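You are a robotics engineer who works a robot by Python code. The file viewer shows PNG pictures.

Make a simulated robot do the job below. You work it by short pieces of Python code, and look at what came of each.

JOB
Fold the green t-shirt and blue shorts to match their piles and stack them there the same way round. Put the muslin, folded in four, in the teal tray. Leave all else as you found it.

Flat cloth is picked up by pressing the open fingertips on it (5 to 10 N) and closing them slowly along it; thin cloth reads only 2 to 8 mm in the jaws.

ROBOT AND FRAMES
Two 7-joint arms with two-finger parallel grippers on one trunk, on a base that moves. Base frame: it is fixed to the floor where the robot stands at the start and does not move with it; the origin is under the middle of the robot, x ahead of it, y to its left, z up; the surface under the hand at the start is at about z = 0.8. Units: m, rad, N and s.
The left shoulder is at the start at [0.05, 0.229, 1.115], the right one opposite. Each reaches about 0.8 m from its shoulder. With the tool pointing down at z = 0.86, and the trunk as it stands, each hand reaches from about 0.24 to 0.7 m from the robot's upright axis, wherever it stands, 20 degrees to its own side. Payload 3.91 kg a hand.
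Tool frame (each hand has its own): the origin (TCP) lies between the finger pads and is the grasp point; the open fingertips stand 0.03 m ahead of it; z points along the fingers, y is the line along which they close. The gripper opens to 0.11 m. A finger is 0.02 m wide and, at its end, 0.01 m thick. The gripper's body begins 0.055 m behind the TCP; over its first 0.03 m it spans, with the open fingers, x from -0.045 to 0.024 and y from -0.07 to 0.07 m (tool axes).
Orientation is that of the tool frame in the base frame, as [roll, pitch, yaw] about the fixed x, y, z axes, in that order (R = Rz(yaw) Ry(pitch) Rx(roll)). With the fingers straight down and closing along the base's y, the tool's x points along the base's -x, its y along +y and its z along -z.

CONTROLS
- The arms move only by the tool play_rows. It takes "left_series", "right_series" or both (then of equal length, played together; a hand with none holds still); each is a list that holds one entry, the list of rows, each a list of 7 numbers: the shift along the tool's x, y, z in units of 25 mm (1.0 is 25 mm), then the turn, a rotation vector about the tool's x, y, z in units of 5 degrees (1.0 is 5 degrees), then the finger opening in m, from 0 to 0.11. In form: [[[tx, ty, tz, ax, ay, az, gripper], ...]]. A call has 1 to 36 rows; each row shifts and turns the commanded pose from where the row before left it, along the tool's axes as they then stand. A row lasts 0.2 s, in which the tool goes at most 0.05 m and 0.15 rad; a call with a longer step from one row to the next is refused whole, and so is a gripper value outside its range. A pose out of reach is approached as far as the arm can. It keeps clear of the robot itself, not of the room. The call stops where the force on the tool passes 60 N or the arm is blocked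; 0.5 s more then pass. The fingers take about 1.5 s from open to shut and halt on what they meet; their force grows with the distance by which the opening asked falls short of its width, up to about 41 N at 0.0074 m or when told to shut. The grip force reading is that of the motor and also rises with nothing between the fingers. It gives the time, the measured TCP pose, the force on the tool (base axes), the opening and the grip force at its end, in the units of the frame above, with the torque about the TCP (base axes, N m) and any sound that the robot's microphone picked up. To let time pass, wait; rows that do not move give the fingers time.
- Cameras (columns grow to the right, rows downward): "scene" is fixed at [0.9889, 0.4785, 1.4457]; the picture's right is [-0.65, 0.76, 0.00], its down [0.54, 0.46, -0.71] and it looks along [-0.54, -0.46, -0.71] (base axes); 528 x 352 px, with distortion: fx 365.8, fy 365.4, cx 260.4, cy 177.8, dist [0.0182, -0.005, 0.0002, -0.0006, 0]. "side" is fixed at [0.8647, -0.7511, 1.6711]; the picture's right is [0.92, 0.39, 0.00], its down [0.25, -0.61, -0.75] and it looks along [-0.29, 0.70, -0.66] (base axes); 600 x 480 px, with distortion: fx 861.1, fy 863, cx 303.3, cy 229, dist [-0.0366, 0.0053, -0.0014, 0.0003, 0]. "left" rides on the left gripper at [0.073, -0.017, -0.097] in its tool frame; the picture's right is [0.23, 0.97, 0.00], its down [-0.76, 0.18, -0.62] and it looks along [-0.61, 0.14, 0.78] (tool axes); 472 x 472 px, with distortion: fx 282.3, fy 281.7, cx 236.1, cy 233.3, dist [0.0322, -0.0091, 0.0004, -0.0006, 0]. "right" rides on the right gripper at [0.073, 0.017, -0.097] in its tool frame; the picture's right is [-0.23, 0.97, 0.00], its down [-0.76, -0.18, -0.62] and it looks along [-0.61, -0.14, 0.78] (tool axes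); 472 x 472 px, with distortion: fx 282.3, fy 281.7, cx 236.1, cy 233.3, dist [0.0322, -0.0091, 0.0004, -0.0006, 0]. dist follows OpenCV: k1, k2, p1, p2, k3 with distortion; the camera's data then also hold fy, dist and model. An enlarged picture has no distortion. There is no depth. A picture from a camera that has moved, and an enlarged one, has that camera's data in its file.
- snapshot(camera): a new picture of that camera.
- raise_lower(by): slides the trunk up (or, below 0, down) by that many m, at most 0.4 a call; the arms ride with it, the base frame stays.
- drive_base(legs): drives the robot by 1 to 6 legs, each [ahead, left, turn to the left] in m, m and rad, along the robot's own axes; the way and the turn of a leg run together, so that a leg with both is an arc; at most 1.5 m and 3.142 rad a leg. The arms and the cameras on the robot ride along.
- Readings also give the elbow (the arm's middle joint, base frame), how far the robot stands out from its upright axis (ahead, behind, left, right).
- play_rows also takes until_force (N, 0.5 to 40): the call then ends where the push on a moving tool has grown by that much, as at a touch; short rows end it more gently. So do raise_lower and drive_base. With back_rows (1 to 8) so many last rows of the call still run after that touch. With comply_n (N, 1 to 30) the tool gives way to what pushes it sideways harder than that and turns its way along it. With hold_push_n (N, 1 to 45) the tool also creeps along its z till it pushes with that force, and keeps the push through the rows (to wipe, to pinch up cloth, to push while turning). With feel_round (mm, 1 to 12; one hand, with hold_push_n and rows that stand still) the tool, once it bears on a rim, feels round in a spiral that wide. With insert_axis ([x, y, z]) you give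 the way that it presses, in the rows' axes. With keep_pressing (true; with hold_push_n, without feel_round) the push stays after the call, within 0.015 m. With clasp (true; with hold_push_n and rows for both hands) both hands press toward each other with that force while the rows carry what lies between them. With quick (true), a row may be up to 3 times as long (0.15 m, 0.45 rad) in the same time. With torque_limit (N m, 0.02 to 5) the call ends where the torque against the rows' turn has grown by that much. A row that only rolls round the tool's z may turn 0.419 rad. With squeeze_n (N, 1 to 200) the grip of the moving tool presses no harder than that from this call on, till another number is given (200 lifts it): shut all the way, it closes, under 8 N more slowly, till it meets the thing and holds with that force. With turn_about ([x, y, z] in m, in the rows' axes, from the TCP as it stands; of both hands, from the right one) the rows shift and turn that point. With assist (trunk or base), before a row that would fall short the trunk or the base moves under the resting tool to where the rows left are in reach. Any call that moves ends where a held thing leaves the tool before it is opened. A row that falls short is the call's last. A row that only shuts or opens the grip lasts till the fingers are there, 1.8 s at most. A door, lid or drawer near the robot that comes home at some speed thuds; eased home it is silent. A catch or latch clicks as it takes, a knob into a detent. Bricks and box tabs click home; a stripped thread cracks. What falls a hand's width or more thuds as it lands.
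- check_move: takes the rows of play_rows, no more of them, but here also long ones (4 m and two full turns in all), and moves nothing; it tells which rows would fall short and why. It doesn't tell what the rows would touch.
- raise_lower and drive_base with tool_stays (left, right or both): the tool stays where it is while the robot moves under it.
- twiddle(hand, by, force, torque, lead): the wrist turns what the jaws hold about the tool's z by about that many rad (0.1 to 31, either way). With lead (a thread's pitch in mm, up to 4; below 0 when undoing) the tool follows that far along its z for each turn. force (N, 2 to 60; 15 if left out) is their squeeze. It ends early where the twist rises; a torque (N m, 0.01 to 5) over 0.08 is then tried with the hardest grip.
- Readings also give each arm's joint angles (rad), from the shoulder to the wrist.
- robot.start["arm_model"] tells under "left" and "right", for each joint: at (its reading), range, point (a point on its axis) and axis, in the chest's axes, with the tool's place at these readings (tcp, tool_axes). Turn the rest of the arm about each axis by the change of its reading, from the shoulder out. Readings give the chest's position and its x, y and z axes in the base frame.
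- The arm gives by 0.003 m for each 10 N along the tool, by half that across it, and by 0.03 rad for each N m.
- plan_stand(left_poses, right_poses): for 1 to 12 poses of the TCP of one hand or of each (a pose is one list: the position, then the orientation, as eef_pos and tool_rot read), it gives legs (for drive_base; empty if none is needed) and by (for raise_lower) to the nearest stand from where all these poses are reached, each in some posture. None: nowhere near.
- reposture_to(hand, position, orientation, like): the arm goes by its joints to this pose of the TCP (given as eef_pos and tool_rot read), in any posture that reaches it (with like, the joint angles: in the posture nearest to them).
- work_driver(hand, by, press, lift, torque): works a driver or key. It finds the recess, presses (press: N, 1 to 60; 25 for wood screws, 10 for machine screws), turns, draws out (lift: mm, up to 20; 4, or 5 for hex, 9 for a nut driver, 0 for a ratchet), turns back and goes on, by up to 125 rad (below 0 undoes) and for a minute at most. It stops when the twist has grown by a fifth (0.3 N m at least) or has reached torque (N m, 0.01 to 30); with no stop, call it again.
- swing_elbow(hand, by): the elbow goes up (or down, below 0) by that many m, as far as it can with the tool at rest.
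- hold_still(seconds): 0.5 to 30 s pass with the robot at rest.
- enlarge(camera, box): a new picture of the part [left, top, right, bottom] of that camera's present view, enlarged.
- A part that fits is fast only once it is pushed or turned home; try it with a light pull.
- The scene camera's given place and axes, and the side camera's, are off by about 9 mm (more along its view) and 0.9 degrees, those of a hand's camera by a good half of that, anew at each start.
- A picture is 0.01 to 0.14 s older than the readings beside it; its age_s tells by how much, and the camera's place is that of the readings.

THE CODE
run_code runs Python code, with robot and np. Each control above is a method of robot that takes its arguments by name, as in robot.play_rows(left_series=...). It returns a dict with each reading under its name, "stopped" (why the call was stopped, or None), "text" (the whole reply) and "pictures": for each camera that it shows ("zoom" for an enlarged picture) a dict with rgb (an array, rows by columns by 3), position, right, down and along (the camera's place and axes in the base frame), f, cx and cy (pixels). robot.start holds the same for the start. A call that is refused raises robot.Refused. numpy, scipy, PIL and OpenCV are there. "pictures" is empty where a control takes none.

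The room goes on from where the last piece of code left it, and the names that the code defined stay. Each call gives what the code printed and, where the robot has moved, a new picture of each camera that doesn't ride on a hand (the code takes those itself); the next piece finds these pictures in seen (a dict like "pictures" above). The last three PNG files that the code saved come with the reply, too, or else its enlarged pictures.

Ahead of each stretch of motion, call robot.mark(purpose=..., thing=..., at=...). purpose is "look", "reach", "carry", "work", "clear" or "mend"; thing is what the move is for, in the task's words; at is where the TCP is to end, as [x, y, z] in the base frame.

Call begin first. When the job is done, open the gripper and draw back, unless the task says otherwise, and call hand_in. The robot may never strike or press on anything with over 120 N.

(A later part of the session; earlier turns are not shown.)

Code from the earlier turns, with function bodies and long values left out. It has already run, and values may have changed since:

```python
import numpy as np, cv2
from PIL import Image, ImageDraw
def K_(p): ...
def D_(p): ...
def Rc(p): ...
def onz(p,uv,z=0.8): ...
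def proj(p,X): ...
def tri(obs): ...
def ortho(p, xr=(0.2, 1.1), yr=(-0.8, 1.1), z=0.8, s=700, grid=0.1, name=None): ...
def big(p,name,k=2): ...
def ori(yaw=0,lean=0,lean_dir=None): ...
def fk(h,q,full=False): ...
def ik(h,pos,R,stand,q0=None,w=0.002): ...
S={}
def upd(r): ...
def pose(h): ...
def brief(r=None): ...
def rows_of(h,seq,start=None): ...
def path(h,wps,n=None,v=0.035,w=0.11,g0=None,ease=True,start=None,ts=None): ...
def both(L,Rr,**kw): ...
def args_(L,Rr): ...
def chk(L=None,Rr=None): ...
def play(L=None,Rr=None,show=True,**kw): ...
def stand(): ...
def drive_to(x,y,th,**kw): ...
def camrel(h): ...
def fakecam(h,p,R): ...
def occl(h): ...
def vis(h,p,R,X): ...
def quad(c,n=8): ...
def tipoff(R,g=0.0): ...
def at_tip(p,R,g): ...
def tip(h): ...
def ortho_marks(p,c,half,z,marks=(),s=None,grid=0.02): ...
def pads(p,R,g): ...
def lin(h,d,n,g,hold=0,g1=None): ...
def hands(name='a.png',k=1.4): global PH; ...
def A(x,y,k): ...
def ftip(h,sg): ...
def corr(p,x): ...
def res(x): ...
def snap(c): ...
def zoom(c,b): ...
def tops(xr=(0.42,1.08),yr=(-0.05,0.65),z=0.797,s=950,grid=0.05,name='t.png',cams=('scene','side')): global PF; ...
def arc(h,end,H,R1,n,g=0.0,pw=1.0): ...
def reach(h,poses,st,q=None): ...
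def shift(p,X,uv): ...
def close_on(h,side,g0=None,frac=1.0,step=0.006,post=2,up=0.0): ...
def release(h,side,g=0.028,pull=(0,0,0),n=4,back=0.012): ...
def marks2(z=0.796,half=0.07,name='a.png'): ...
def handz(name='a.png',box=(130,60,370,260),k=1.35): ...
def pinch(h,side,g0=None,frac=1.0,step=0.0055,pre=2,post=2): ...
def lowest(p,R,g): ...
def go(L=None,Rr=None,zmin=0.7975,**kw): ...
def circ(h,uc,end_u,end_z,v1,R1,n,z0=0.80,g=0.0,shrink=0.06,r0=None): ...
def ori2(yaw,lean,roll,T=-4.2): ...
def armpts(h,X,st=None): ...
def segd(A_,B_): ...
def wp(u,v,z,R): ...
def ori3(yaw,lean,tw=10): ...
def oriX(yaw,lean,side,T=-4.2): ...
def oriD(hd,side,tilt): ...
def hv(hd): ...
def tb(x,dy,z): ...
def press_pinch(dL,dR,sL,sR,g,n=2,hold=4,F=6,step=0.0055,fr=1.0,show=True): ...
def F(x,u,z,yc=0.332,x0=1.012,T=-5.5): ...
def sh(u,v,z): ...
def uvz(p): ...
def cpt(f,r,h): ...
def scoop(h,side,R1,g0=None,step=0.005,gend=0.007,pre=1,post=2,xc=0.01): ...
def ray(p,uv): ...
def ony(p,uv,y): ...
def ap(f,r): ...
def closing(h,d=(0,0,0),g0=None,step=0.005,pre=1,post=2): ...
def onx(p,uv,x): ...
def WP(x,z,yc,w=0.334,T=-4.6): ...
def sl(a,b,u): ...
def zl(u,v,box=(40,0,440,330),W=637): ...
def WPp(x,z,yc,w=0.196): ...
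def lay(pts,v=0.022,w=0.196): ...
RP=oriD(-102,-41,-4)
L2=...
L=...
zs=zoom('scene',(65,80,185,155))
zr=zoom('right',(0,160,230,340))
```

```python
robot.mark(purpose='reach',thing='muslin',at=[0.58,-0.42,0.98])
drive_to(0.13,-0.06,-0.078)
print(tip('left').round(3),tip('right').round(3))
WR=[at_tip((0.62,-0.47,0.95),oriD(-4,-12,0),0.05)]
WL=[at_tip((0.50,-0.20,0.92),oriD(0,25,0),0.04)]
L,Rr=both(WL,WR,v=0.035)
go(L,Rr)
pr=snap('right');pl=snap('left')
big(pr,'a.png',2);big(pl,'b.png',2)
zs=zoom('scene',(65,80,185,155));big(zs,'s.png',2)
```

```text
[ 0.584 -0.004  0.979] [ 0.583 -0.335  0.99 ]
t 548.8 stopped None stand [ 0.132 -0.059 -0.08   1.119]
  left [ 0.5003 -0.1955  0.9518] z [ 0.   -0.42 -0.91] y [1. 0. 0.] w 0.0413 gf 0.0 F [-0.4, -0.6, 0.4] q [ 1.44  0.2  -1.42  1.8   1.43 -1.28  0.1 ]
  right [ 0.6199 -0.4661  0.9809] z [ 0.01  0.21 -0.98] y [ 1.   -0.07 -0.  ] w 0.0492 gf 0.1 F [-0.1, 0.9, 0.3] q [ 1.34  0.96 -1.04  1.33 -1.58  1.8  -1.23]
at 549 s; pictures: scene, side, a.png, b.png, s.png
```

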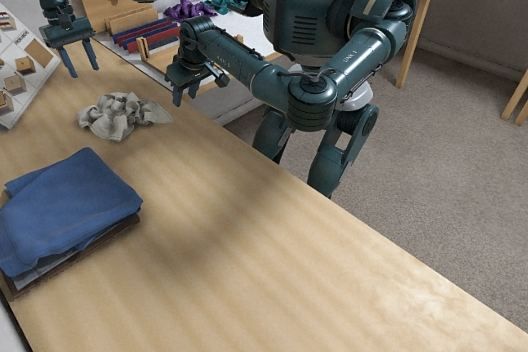

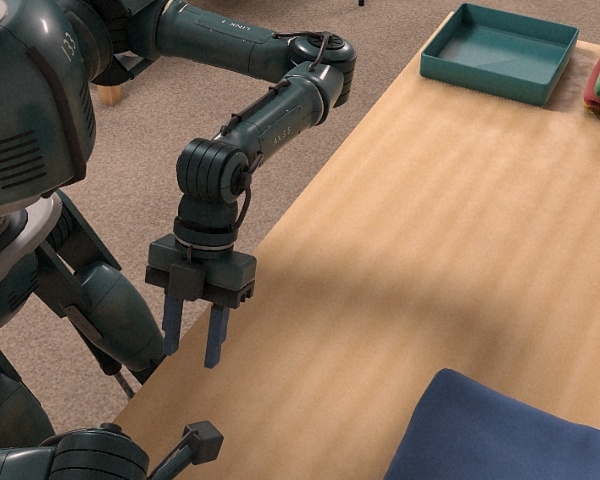

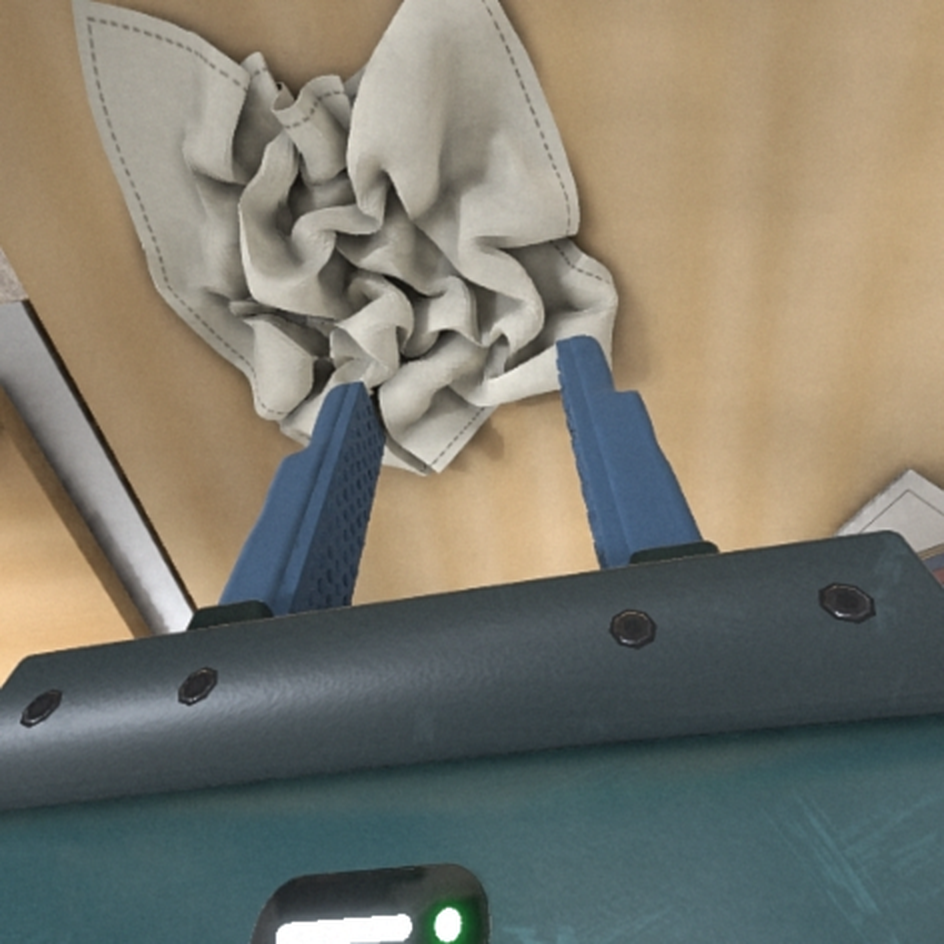

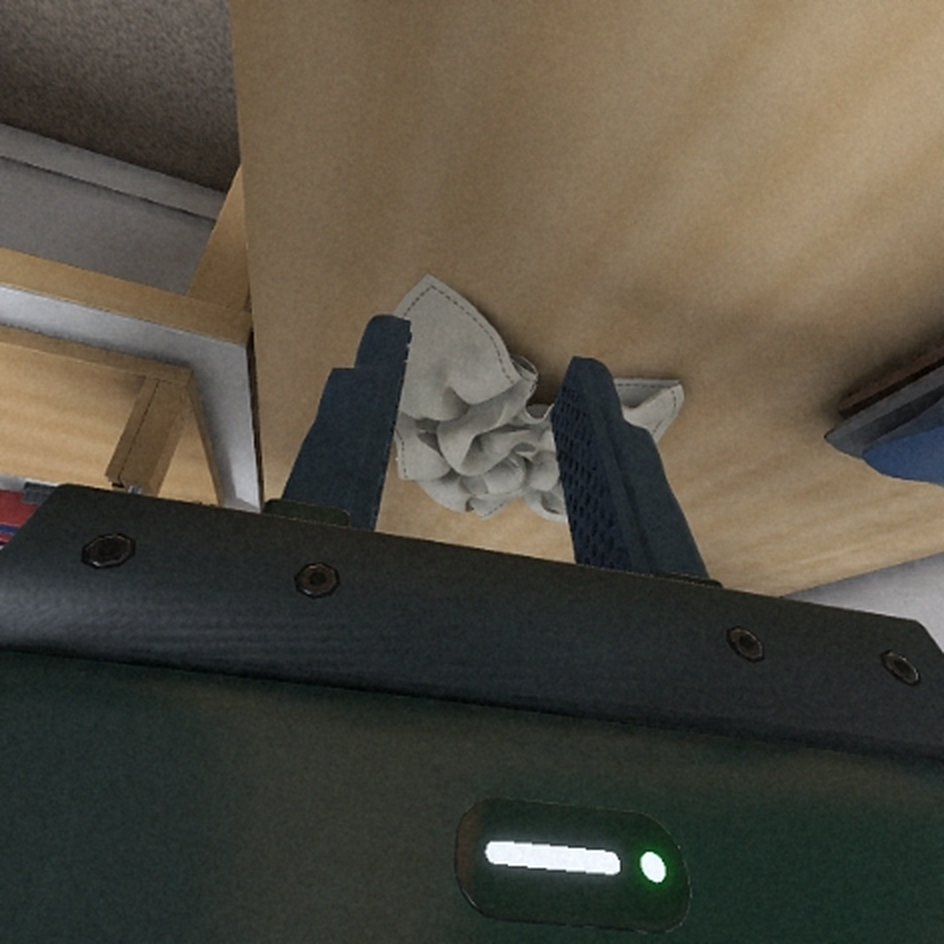

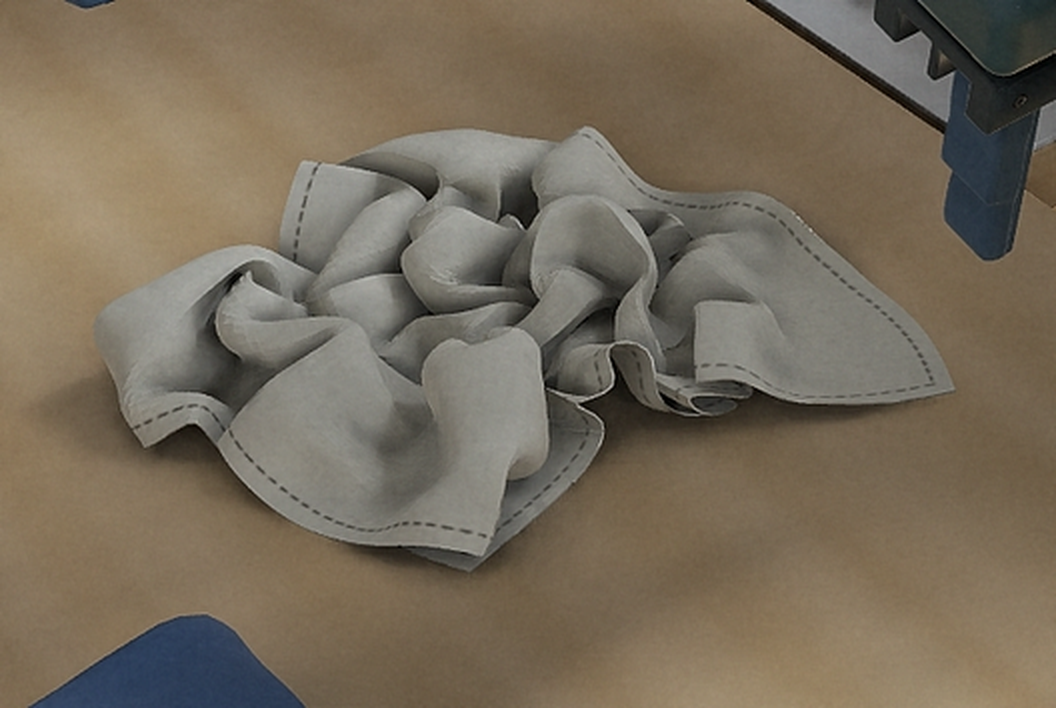

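```python
A=onz(pl,(215,137),0.796);print(A.round(4),onz(zs,(954/2,390/2),0.796).round(4),tri([(pl,(215,137)),(pr,(38.5,0.5))]))
e1=onz(pl,(240,158),0.797)-A;e2=onz(pl,(198,154),0.796)-A
print(np.degrees(np.arctan2(e1[1],e1[0])),np.degrees(np.arctan2(e2[1],e2[0])))
hd=-58;u=np.array([np.cos(np.radians(hd)),np.sin(np.radians(hd)),0])
RA=oriD(hd,8,2)
c=A+u*0.010
WL=[at_tip((c[0],c[1],0.83),RA,0.04)]
WR=[at_tip((0.60,-0.47,1.0),oriD(-4,-22,0),0.05)]
L,Rr=both(WL,WR,v=0.025)
robot.mark(purpose='reach',thing='muslin',at=list(map(float,L[-1][0])))
go(L,None)
pl=snap('left');big(pl,'b.png',1.5)
Image.fromarray(np.array(ortho_marks(pl,tip('left'),0.07,0.796,pads(*pose('left'),0.04)))).save('a.png')
```

```text
[ 0.4876 -0.306   0.796 ] [ 0.4883 -0.2945  0.796 ] (array([ 0.48815448, -0.3010657 ,  0.80035869]), [0.7231584774311608, 0.926542675582941])
-34.1431073065996 -115.80308370118013
NOT RUN: left hand would fall short: row 12, 13 (row 12: joint 2 at its end (1 is at the shoulder); short by 0.005 m and 0.035 rad; no clear posture reaches the last pose from here; it does with the base 0.0 m ahead and -0.1 to the left; it does with the tool turned by [-0.052, -0.262, 0.017] rad about the base axes; with assist the robot looks for a place from which the rows are in reach)
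at 549 s; pictures: scene, side, b.png, a.png
```

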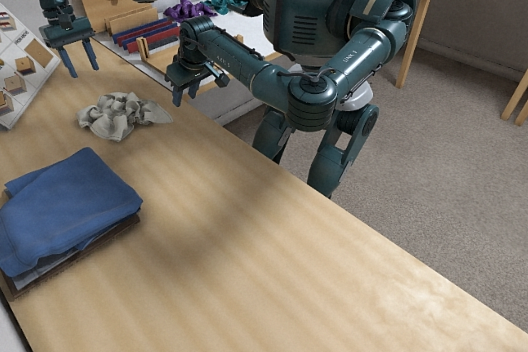

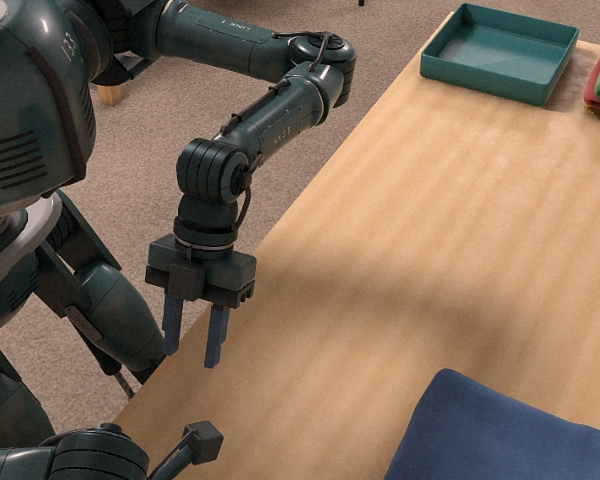

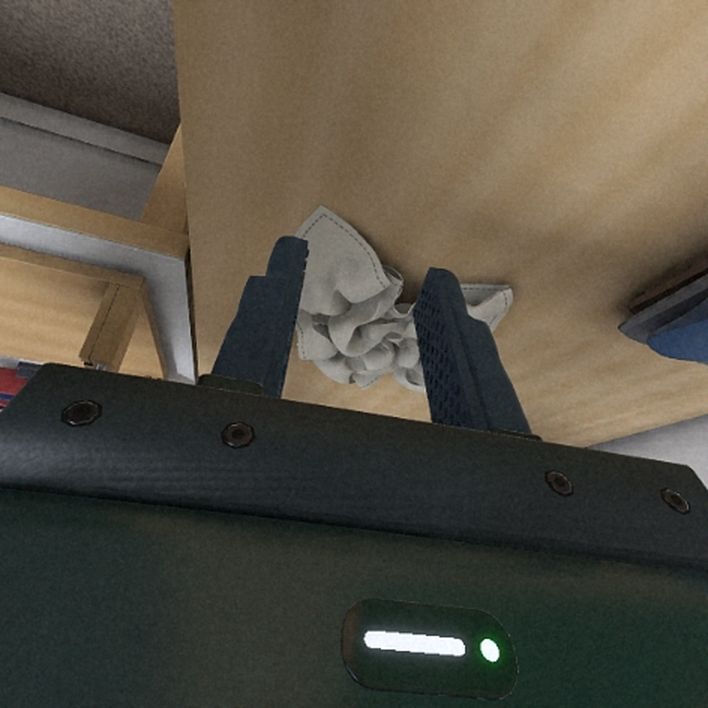

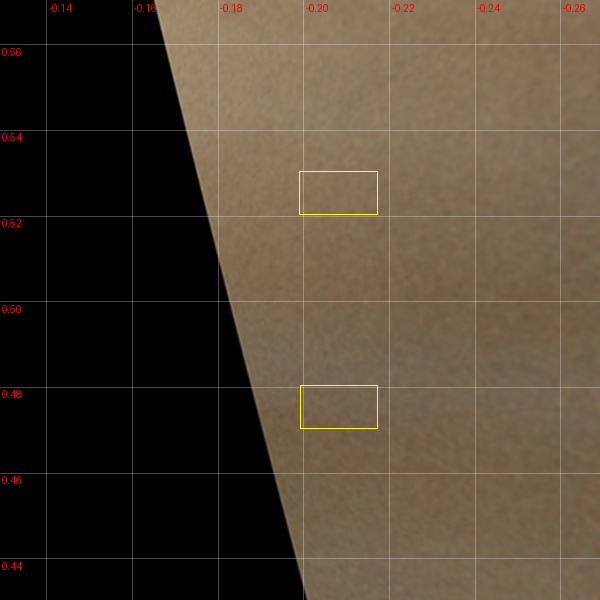

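```python
A=np.array([0.4878,-0.302,0.797]);hd=-72;u=np.array([np.cos(np.radians(hd)),np.sin(np.radians(hd)),0])
RA=oriD(hd,-6,1.5)
c=A+u*0.010
WR=[at_tip((0.53,-0.37,0.91),oriD(-45,-9,0),0.042),at_tip((c[0]-0.008,c[1],0.83),RA,0.04)]
WL=[at_tip((0.50,-0.05,0.96),oriD(0,32,0),0.04),at_tip((0.50,0.06,0.98),oriD(0,40,0),0.04)]
L,Rr=both(WL,WR,v=0.03)
robot.mark(purpose='reach',thing='muslin',at=list(map(float,Rr[-1][0])))
go(L,Rr)
pr=snap('right');big(pr,'b.png',1.5)
Image.fromarray(np.array(ortho_marks(pr,tip('right'),0.07,0.797,pads(*pose('right'),0.04)))).save('a.png')
```

```text
t 552.8 stopped None stand [ 0.132 -0.059 -0.08   1.117]
  left [0.5008 0.0709 1.0093] z [-0.   -0.64 -0.77] y [ 1.  0. -0.] w 0.0413 gf 0.0 F [-0.5, -0.9, 0.7] q [ 1.25  1.22 -1.07  2.23  1.95 -1.18 -0.53]
  right [ 0.4876 -0.3117  0.8602] z [ 0.09  0.06 -0.99] y [ 0.31 -0.95 -0.03] w 0.0403 gf 0.1 F [0.1, 0.2, 0.5] q [ 1.03  1.06 -1.2   2.19 -1.89  1.53  0.68]
at 553 s; pictures: scene, side, b.png, a.png
```

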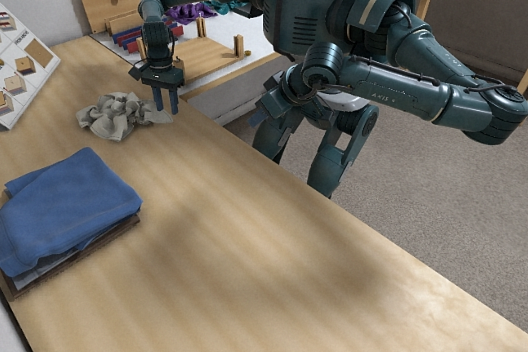

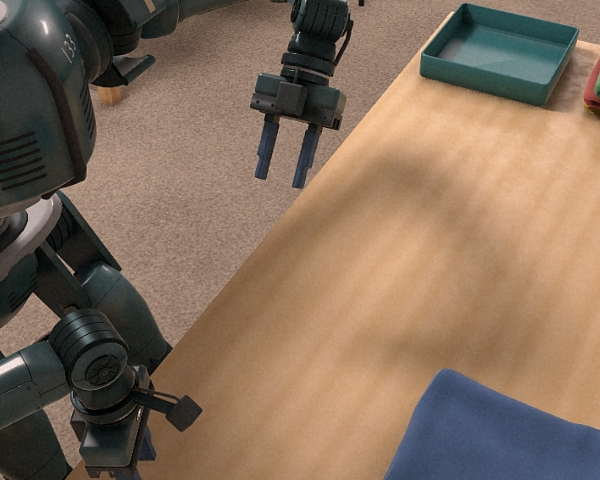

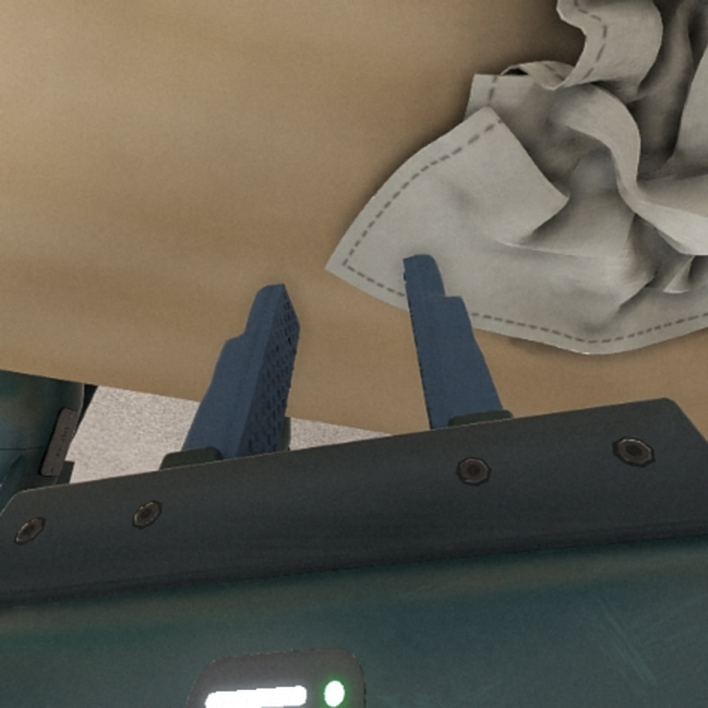

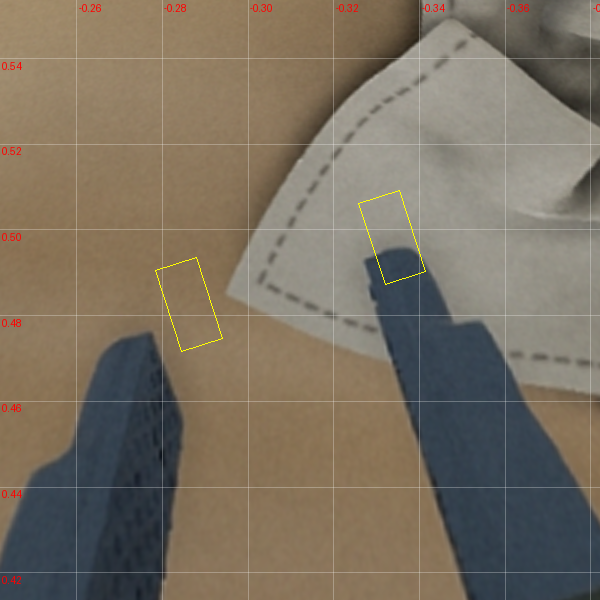

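```python
t=tip('right')+np.array([-0.0005,0.005,0]);t[2]=0.803
RA=oriD(hd,-4,1.2)
Rr=path('right',[at_tip(t,RA,0.04)],n=3,g0=0.04)
robot.mark(purpose='reach',thing='muslin',at=list(map(float,Rr[-1][0])))
go(None,Rr)
press_pinch(None,(0,0,-0.005),None,1,0.04,F=6)
```

```text
t 553.8 stopped None stand [ 0.132 -0.059 -0.08   1.117]
  left [0.5007 0.0708 1.0094] z [-0.   -0.64 -0.77] y [ 1.  0. -0.] w 0.0413 gf 0.0 F [-0.6, -0.9, 0.7] q [ 1.25  1.22 -1.07  2.23  1.95 -1.18 -0.53]
  right [ 0.4858 -0.3071  0.8332] z [ 0.06  0.04 -1.  ] y [ 0.3  -0.95 -0.02] w 0.0403 gf 0.0 F [-0.5, 0.5, 0.1] q [ 0.99  1.02 -1.24  2.15 -1.94  1.52  0.69]
t 555.2 stopped None stand [ 0.132 -0.059 -0.08   1.117]
  left [0.5005 0.0711 1.0093] z [-0.   -0.64 -0.77] y [ 1.  0. -0.] w 0.0413 gf 0.2 F [-0.5, -0.9, 0.6] q [ 1.25  1.22 -1.07  2.23  1.95 -1.18 -0.53]
  right [ 0.486  -0.3073  0.8286] z [ 0.06  0.04 -1.  ] y [ 0.3  -0.95 -0.02] w 0.0403 gf 0.1 F [-1.1, 0.3, 5.6] q [ 0.98  1.01 -1.24  2.14 -1.95  1.52  0.69]
[array([ 0.4835, -0.3075,  0.7984])]
t 557.2 stopped None stand [ 0.132 -0.059 -0.08   1.117]
  left [0.5006 0.071  1.0093] z [-0.   -0.64 -0.77] y [ 1.  0. -0.] w 0.0413 gf 0.0 F [-0.6, -0.8, 0.7] q [ 1.25  1.22 -1.07  2.23  1.95 -1.18 -0.53]
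  right [ 0.4922 -0.3237  0.8285] z [ 0.06  0.04 -1.  ] y [ 0.31 -0.95 -0.02] w 0.0 gf 7.2 F [-0.5, 1.4, 4.8] q [ 0.98  1.05 -1.23  2.11 -1.93  1.49  0.62]
[array([ 0.4896, -0.3239,  0.7983])]
at 557 s; pictures: scene, side, b.png, a.png
```

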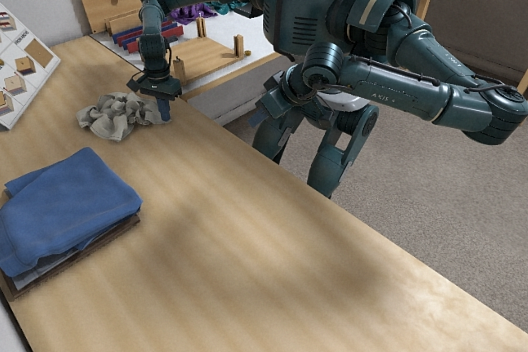

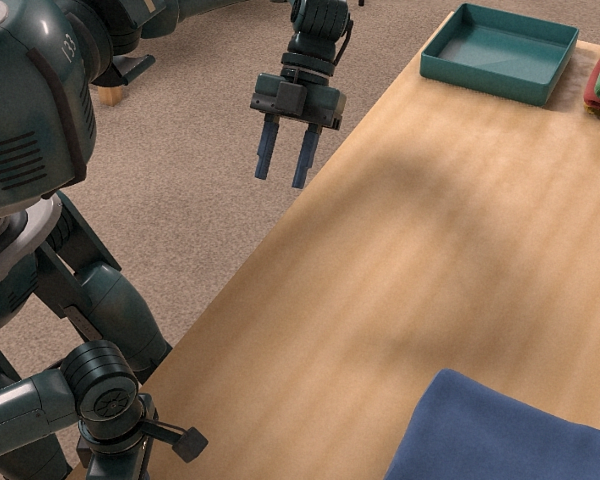

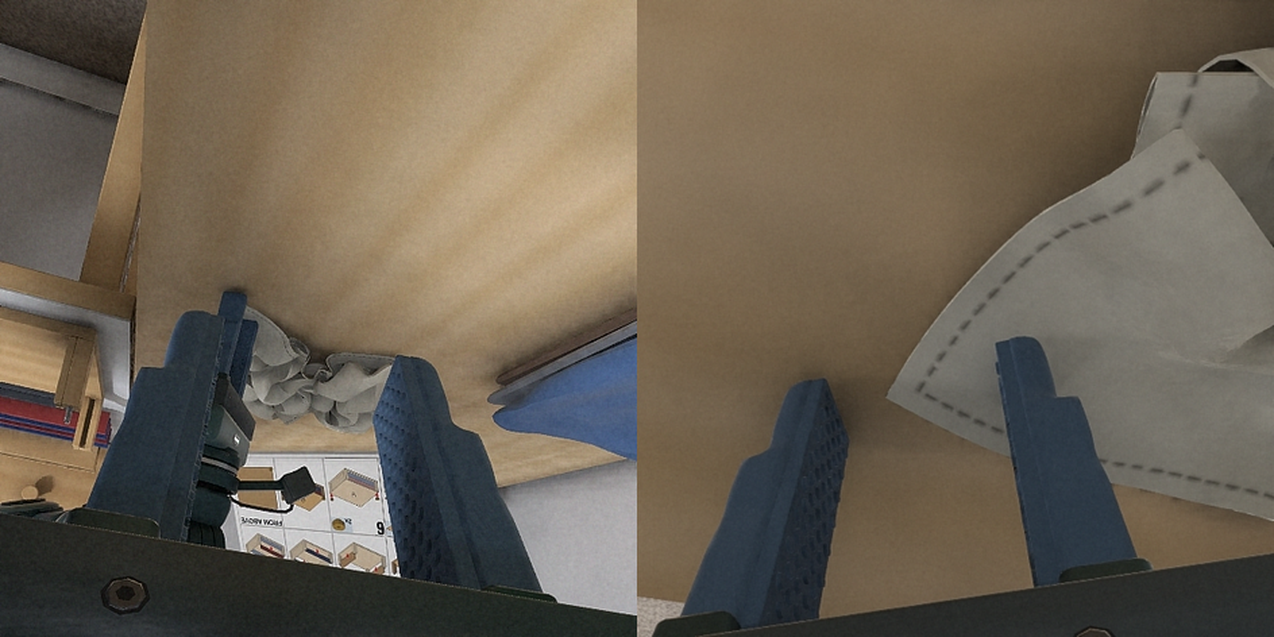

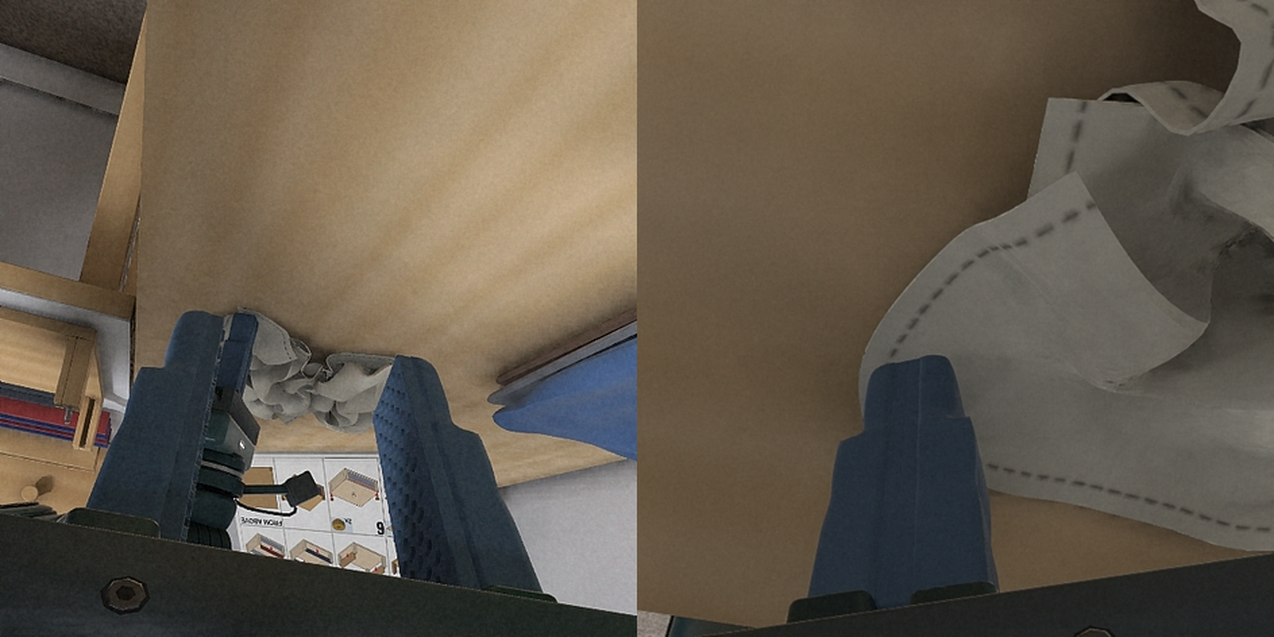

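```python
big(zoom('left',(170,120,260,200)),'a.png',1.5);big(zoom('right',(170,130,300,260)),'b.png',1.5);big(zoom('scene',(140,95,190,135)),'s.png',1.5)
```

```text
at 557 s; pictures: a.png, b.png, s.png
```

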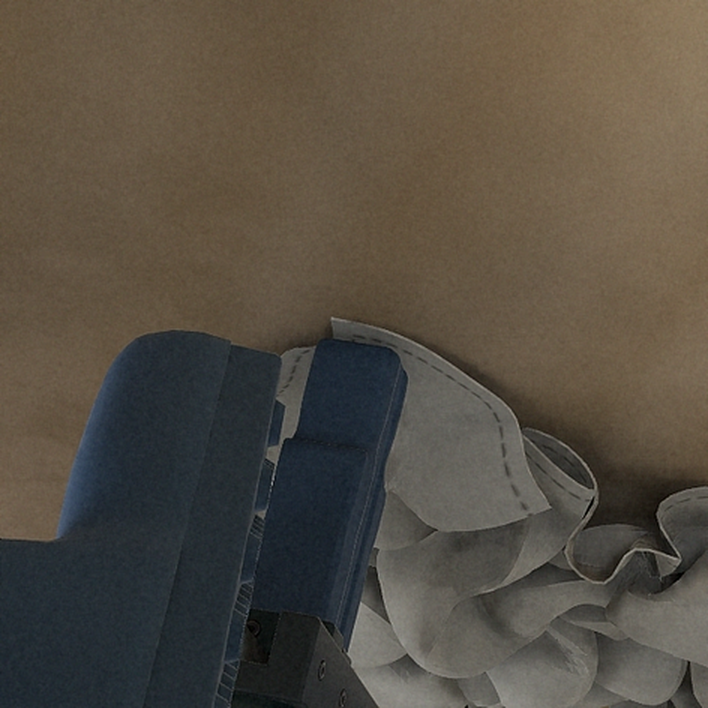

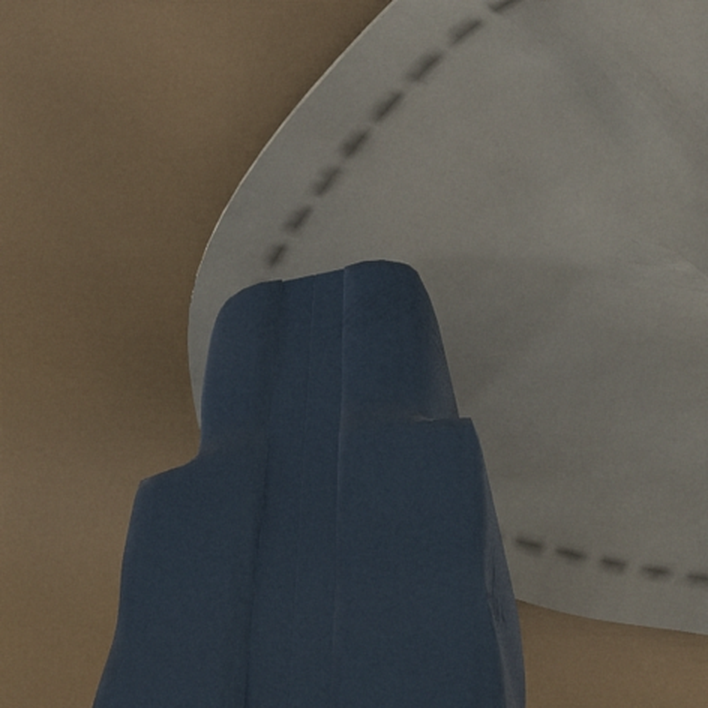

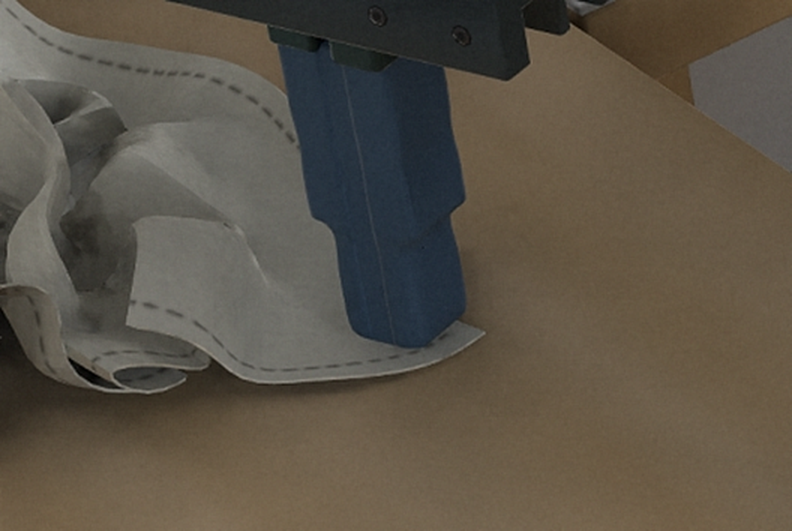

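```python
robot.mark(purpose='mend',thing='muslin',at=[0.495,-0.34,0.83])
t=tip('right')
Rr=path('right',[at_tip(t+[0,0,0.010],RA,0.0),at_tip(t+[0.005,-0.016,0.014],oriD(-66,-2,0),0.036)],n=5,g0=0.0)
go(None,Rr)
pr=snap('right');big(pr,'b.png',1.5)
Image.fromarray(np.array(ortho_marks(pr,tip('right'),0.07,0.797,pads(*pose('right'),0.036)))).save('a.png')
```

```text
t 558.6 stopped None stand [ 0.132 -0.059 -0.08   1.117]
  left [0.5008 0.0708 1.0094] z [-0.   -0.64 -0.77] y [ 1.  0. -0.] w 0.0413 gf 0.1 F [-0.6, -1.0, 0.6] q [ 1.25  1.22 -1.07  2.23  1.95 -1.18 -0.53]
  right [ 0.4958 -0.3399  0.8401] z [ 0.03  0.02 -1.  ] y [ 0.41 -0.91 -0.  ] w 0.036 gf 0.1 F [-0.1, 0.8, 0.6] q [ 1.01  1.07 -1.22  2.09 -1.88  1.54  0.48]
at 559 s; pictures: scene, side, b.png, a.png
```

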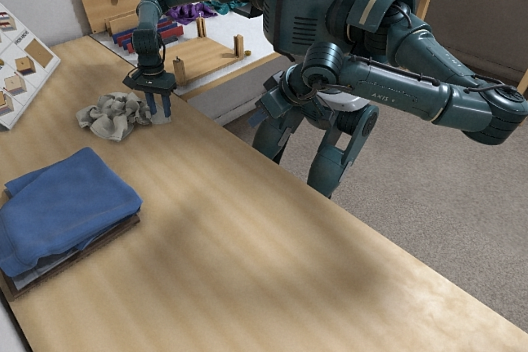

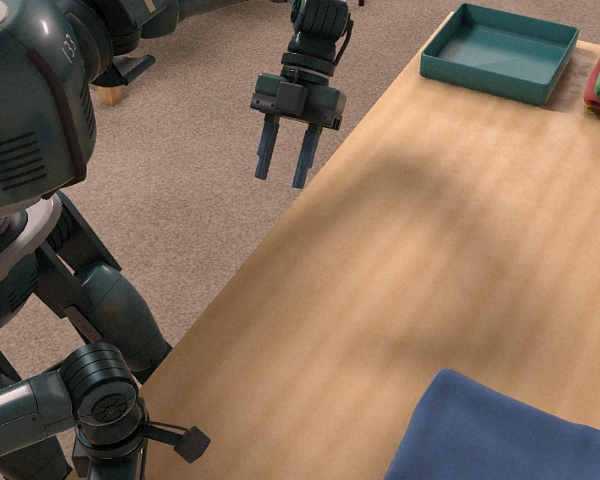

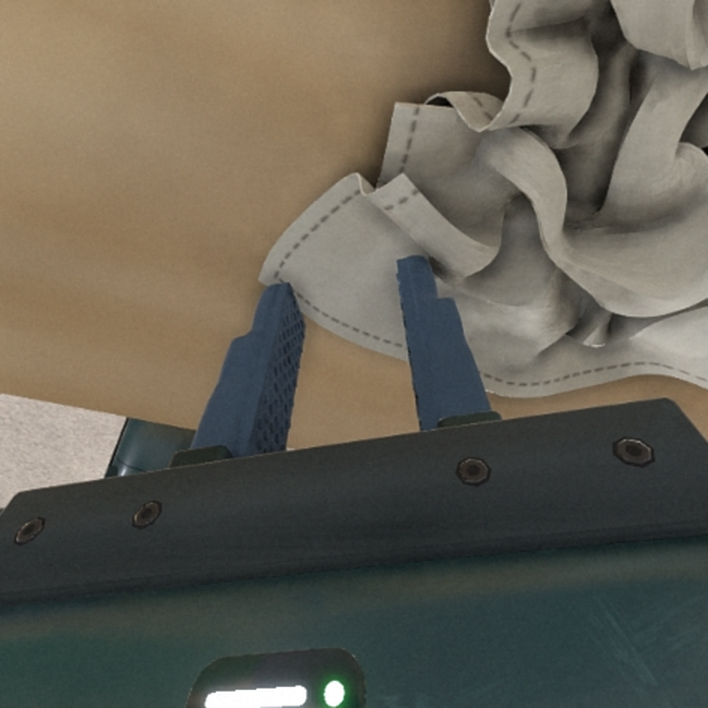

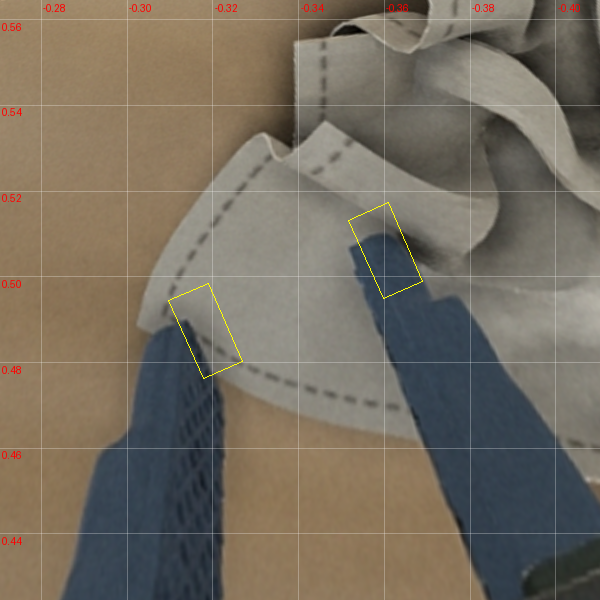

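```python
robot.mark(purpose='reach',thing='muslin',at=[0.496,-0.335,0.829])
p,R=pose('right');RA=oriD(-72,-2,0)
Rr=path('right',[(np.array([p[0]-0.001,p[1]+0.004,0.8325]),RA,0.033)],n=2,g0=0.036)
go(None,Rr)
go(None,lin('right',(0,0,-0.004),2,0.033,3),hold_push_n=7,zmin=0.791)
handz('b.png',box=(100,40,400,280))
if S['right_force'][2]>4:
    play(None,closing('right',g0=0.033,step=0.004),hold_push_n=7)
    handz('a.png',box=(100,40,400,280));big(zoom('scene',(140,95,190,135)),'s.png',1.5)
```

```text
t 559.4 stopped None stand [ 0.132 -0.059 -0.08   1.117]
  left [0.5008 0.0708 1.0093] z [-0.   -0.64 -0.77] y [ 1.  0. -0.] w 0.0413 gf 0.0 F [-0.7, -0.9, 0.6] q [ 1.25  1.22 -1.07  2.23  1.95 -1.18 -0.53]
  right [ 0.4948 -0.3367  0.8323] z [ 0.04  0.01 -1.  ] y [ 0.31 -0.95  0.  ] w 0.0331 gf 0.1 F [-0.1, 0.5, 0.5] q [ 0.99  1.05 -1.22  2.09 -1.91  1.53  0.59]
t 560.6 stopped None stand [ 0.132 -0.059 -0.08   1.117]
  left [0.5004 0.071  1.0092] z [-0.   -0.64 -0.77] y [ 1.  0. -0.] w 0.0413 gf 0.2 F [-0.6, -0.8, 0.5] q [ 1.25  1.22 -1.07  2.23  1.95 -1.18 -0.53]
  right [ 0.4948 -0.3368  0.8282] z [ 0.03  0.01 -1.  ] y [ 0.31 -0.95  0.  ] w 0.0331 gf 0.0 F [-0.3, -0.1, 5.6] q [ 0.98  1.05 -1.23  2.08 -1.92  1.52  0.59]
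t 563.8 stopped None stand [ 0.132 -0.059 -0.08   1.117]
  left [0.5005 0.0711 1.0094] z [ 0.   -0.64 -0.77] y [ 1.  0. -0.] w 0.0413 gf 0.1 F [-0.5, -0.9, 0.5] q [ 1.25  1.22 -1.07  2.23  1.95 -1.18 -0.53]
  right [ 0.495  -0.3358  0.828 ] z [ 0.04  0.01 -1.  ] y [ 0.3  -0.95 -0.  ] w 0.0 gf 28.1 F [0.3, 1.4, 7.2] q [ 0.98  1.05 -1.23  2.08 -1.92  1.52  0.6 ]
at 564 s; pictures: scene, side, b.png, a.png, s.png
```

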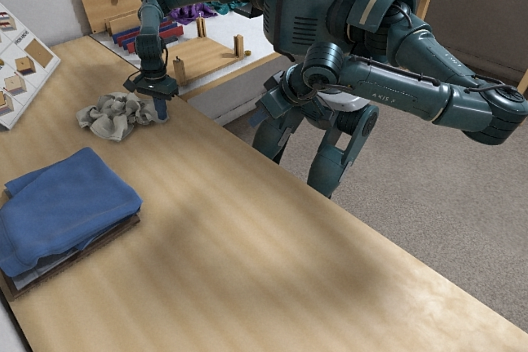

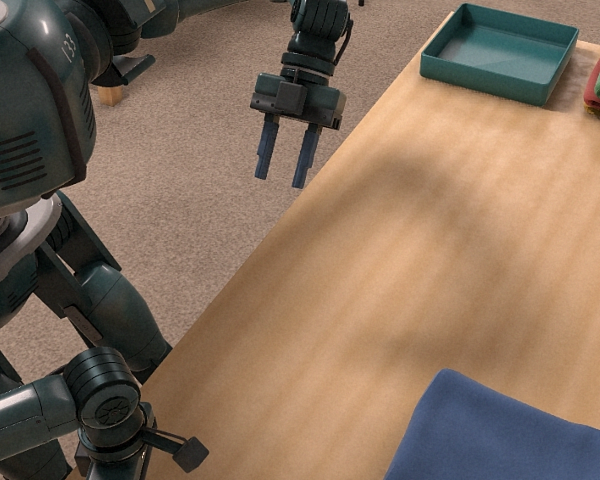

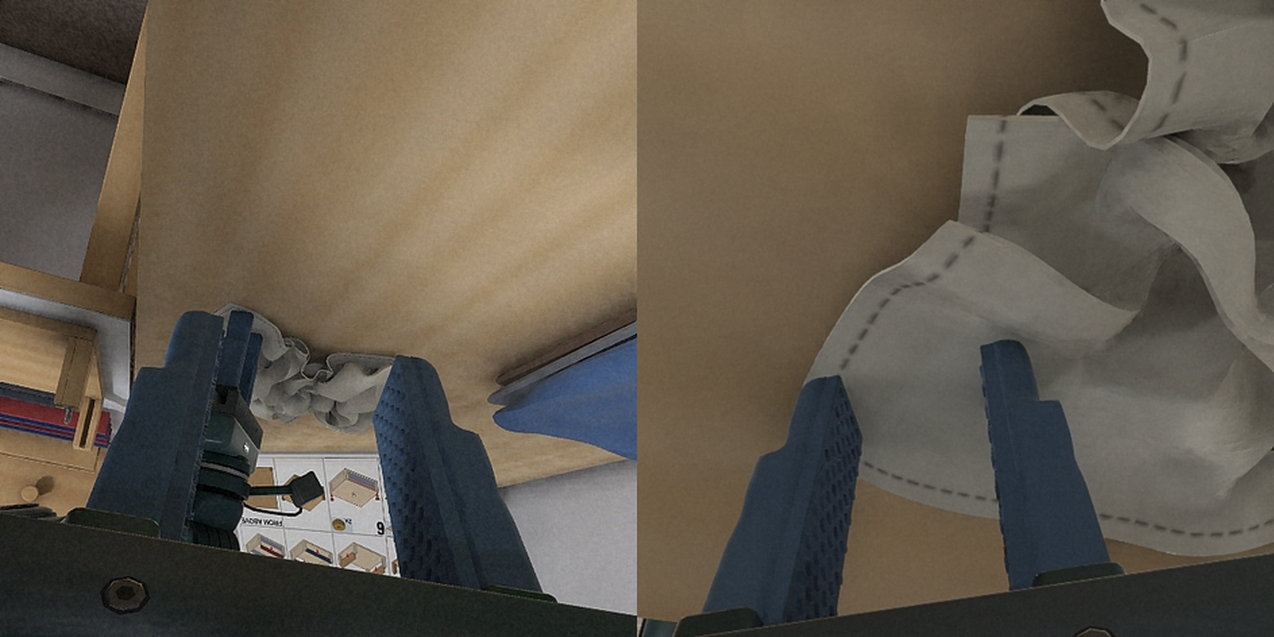

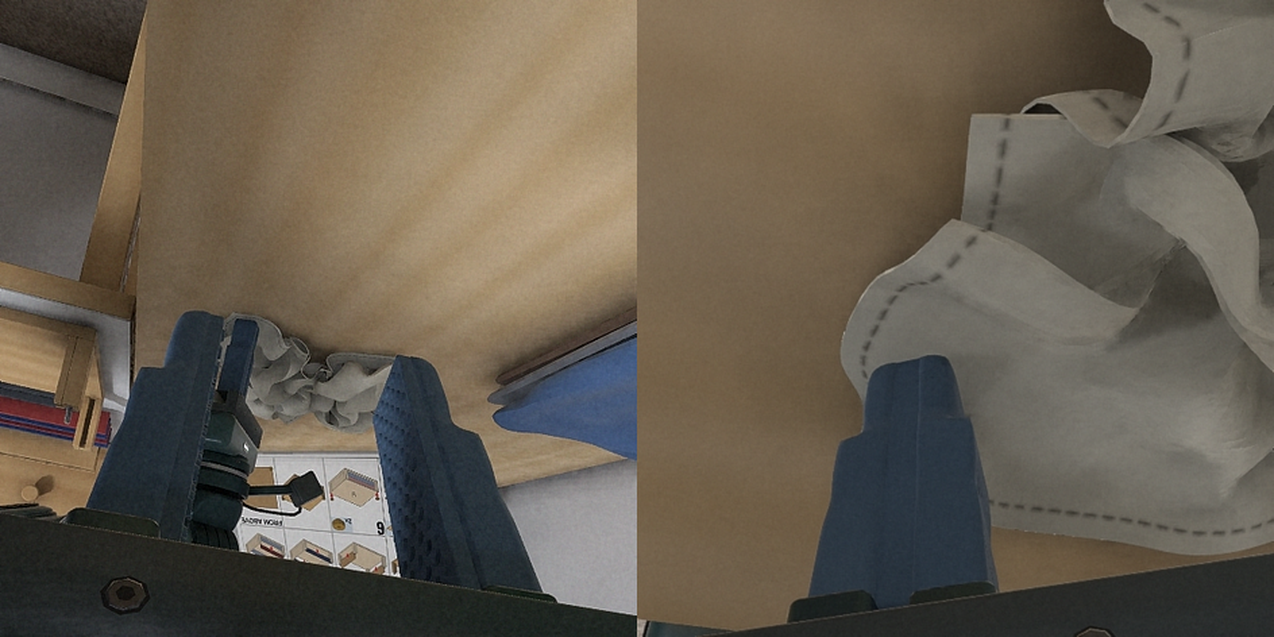

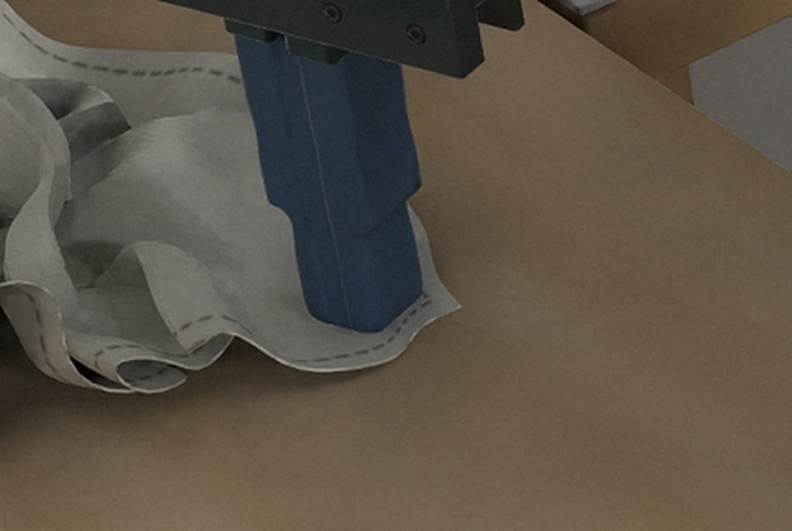

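```python
robot.mark(purpose='carry',thing='muslin',at=[0.495,-0.33,0.86])
go(None,lin('right',(0,0.004,0.03),3,0.0))
handz('a.png',box=(100,40,400,280));big(zoom('scene',(135,85,195,135)),'s.png',1.5)
```

```text
t 565.0 stopped None stand [ 0.132 -0.06  -0.08   1.117]
  left [0.5008 0.0708 1.0094] z [-0.   -0.64 -0.77] y [ 1.  0. -0.] w 0.0413 gf 0.0 F [-0.4, -0.8, 0.6] q [ 1.25  1.22 -1.07  2.23  1.95 -1.18 -0.53]
  right [ 0.4949 -0.332   0.8561] z [ 0.04  0.01 -1.  ] y [ 0.3  -0.95  0.  ] w 0.0 gf 28.3 F [0.1, 0.4, 0.3] q [ 1.03  1.05 -1.19  2.12 -1.87  1.59  0.62]
at 565 s; pictures: scene, side, a.png, s.png
```

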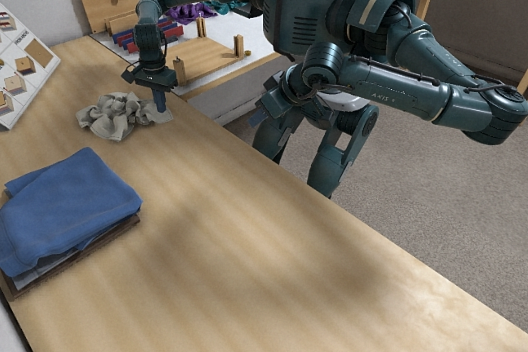

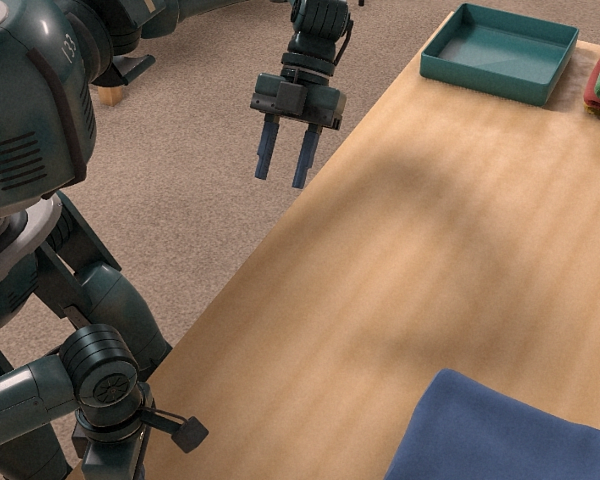

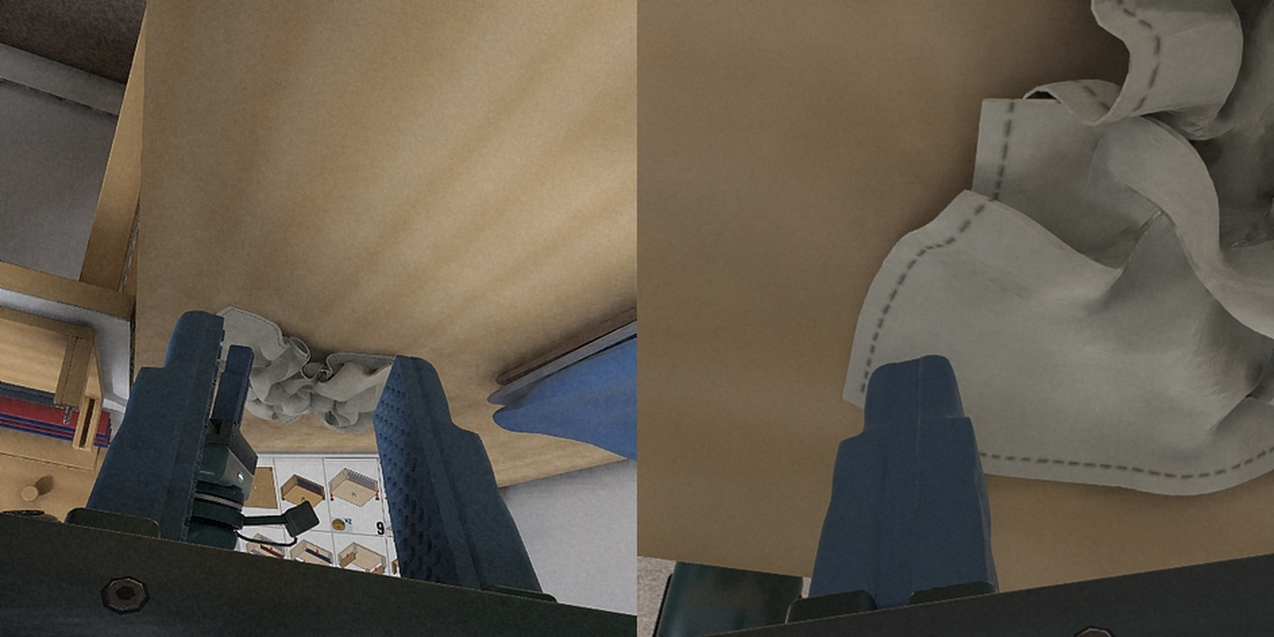

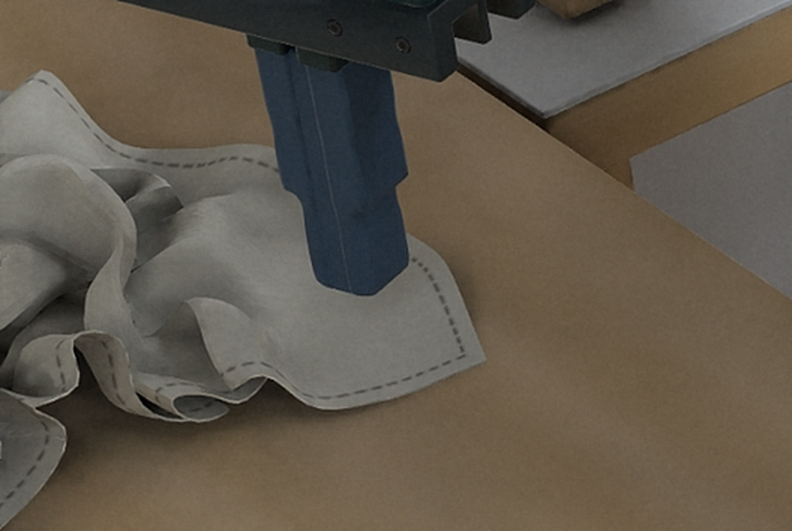

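```python
robot.mark(purpose='mend',thing='muslin',at=[0.495,-0.325,0.845])
p,R=pose('right');RA=oriD(-108,-2,0)
Rr=path('right',[(np.array([0.496,-0.325,0.846]),RA,0.046)],n=6,g0=0.0)
go(None,Rr)
pr=snap('right');big(pr,'b.png',1.5)
Image.fromarray(np.array(ortho_marks(pr,tip('right'),0.07,0.797,pads(*pose('right'),0.046)))).save('a.png')
big(zoom('scene',(135,85,195,135)),'s.png',1.5)
```

```text
t 566.6 stopped None stand [ 0.132 -0.059 -0.08   1.117]
  left [0.5007 0.0708 1.0094] z [-0.   -0.64 -0.77] y [ 1.  0. -0.] w 0.0413 gf 0.0 F [-0.5, -0.9, 0.6] q [ 1.25  1.22 -1.07  2.23  1.95 -1.18 -0.53]
  right [ 0.4956 -0.3247  0.8456] z [ 0.03 -0.01 -1.  ] y [-0.31 -0.95  0.  ] w 0.0456 gf 0.1 F [-0.2, 0.4, 0.3] q [ 0.98  1.   -1.16  2.1  -1.92  1.63  1.26]
at 567 s; pictures: scene, side, b.png, a.png, s.png
```

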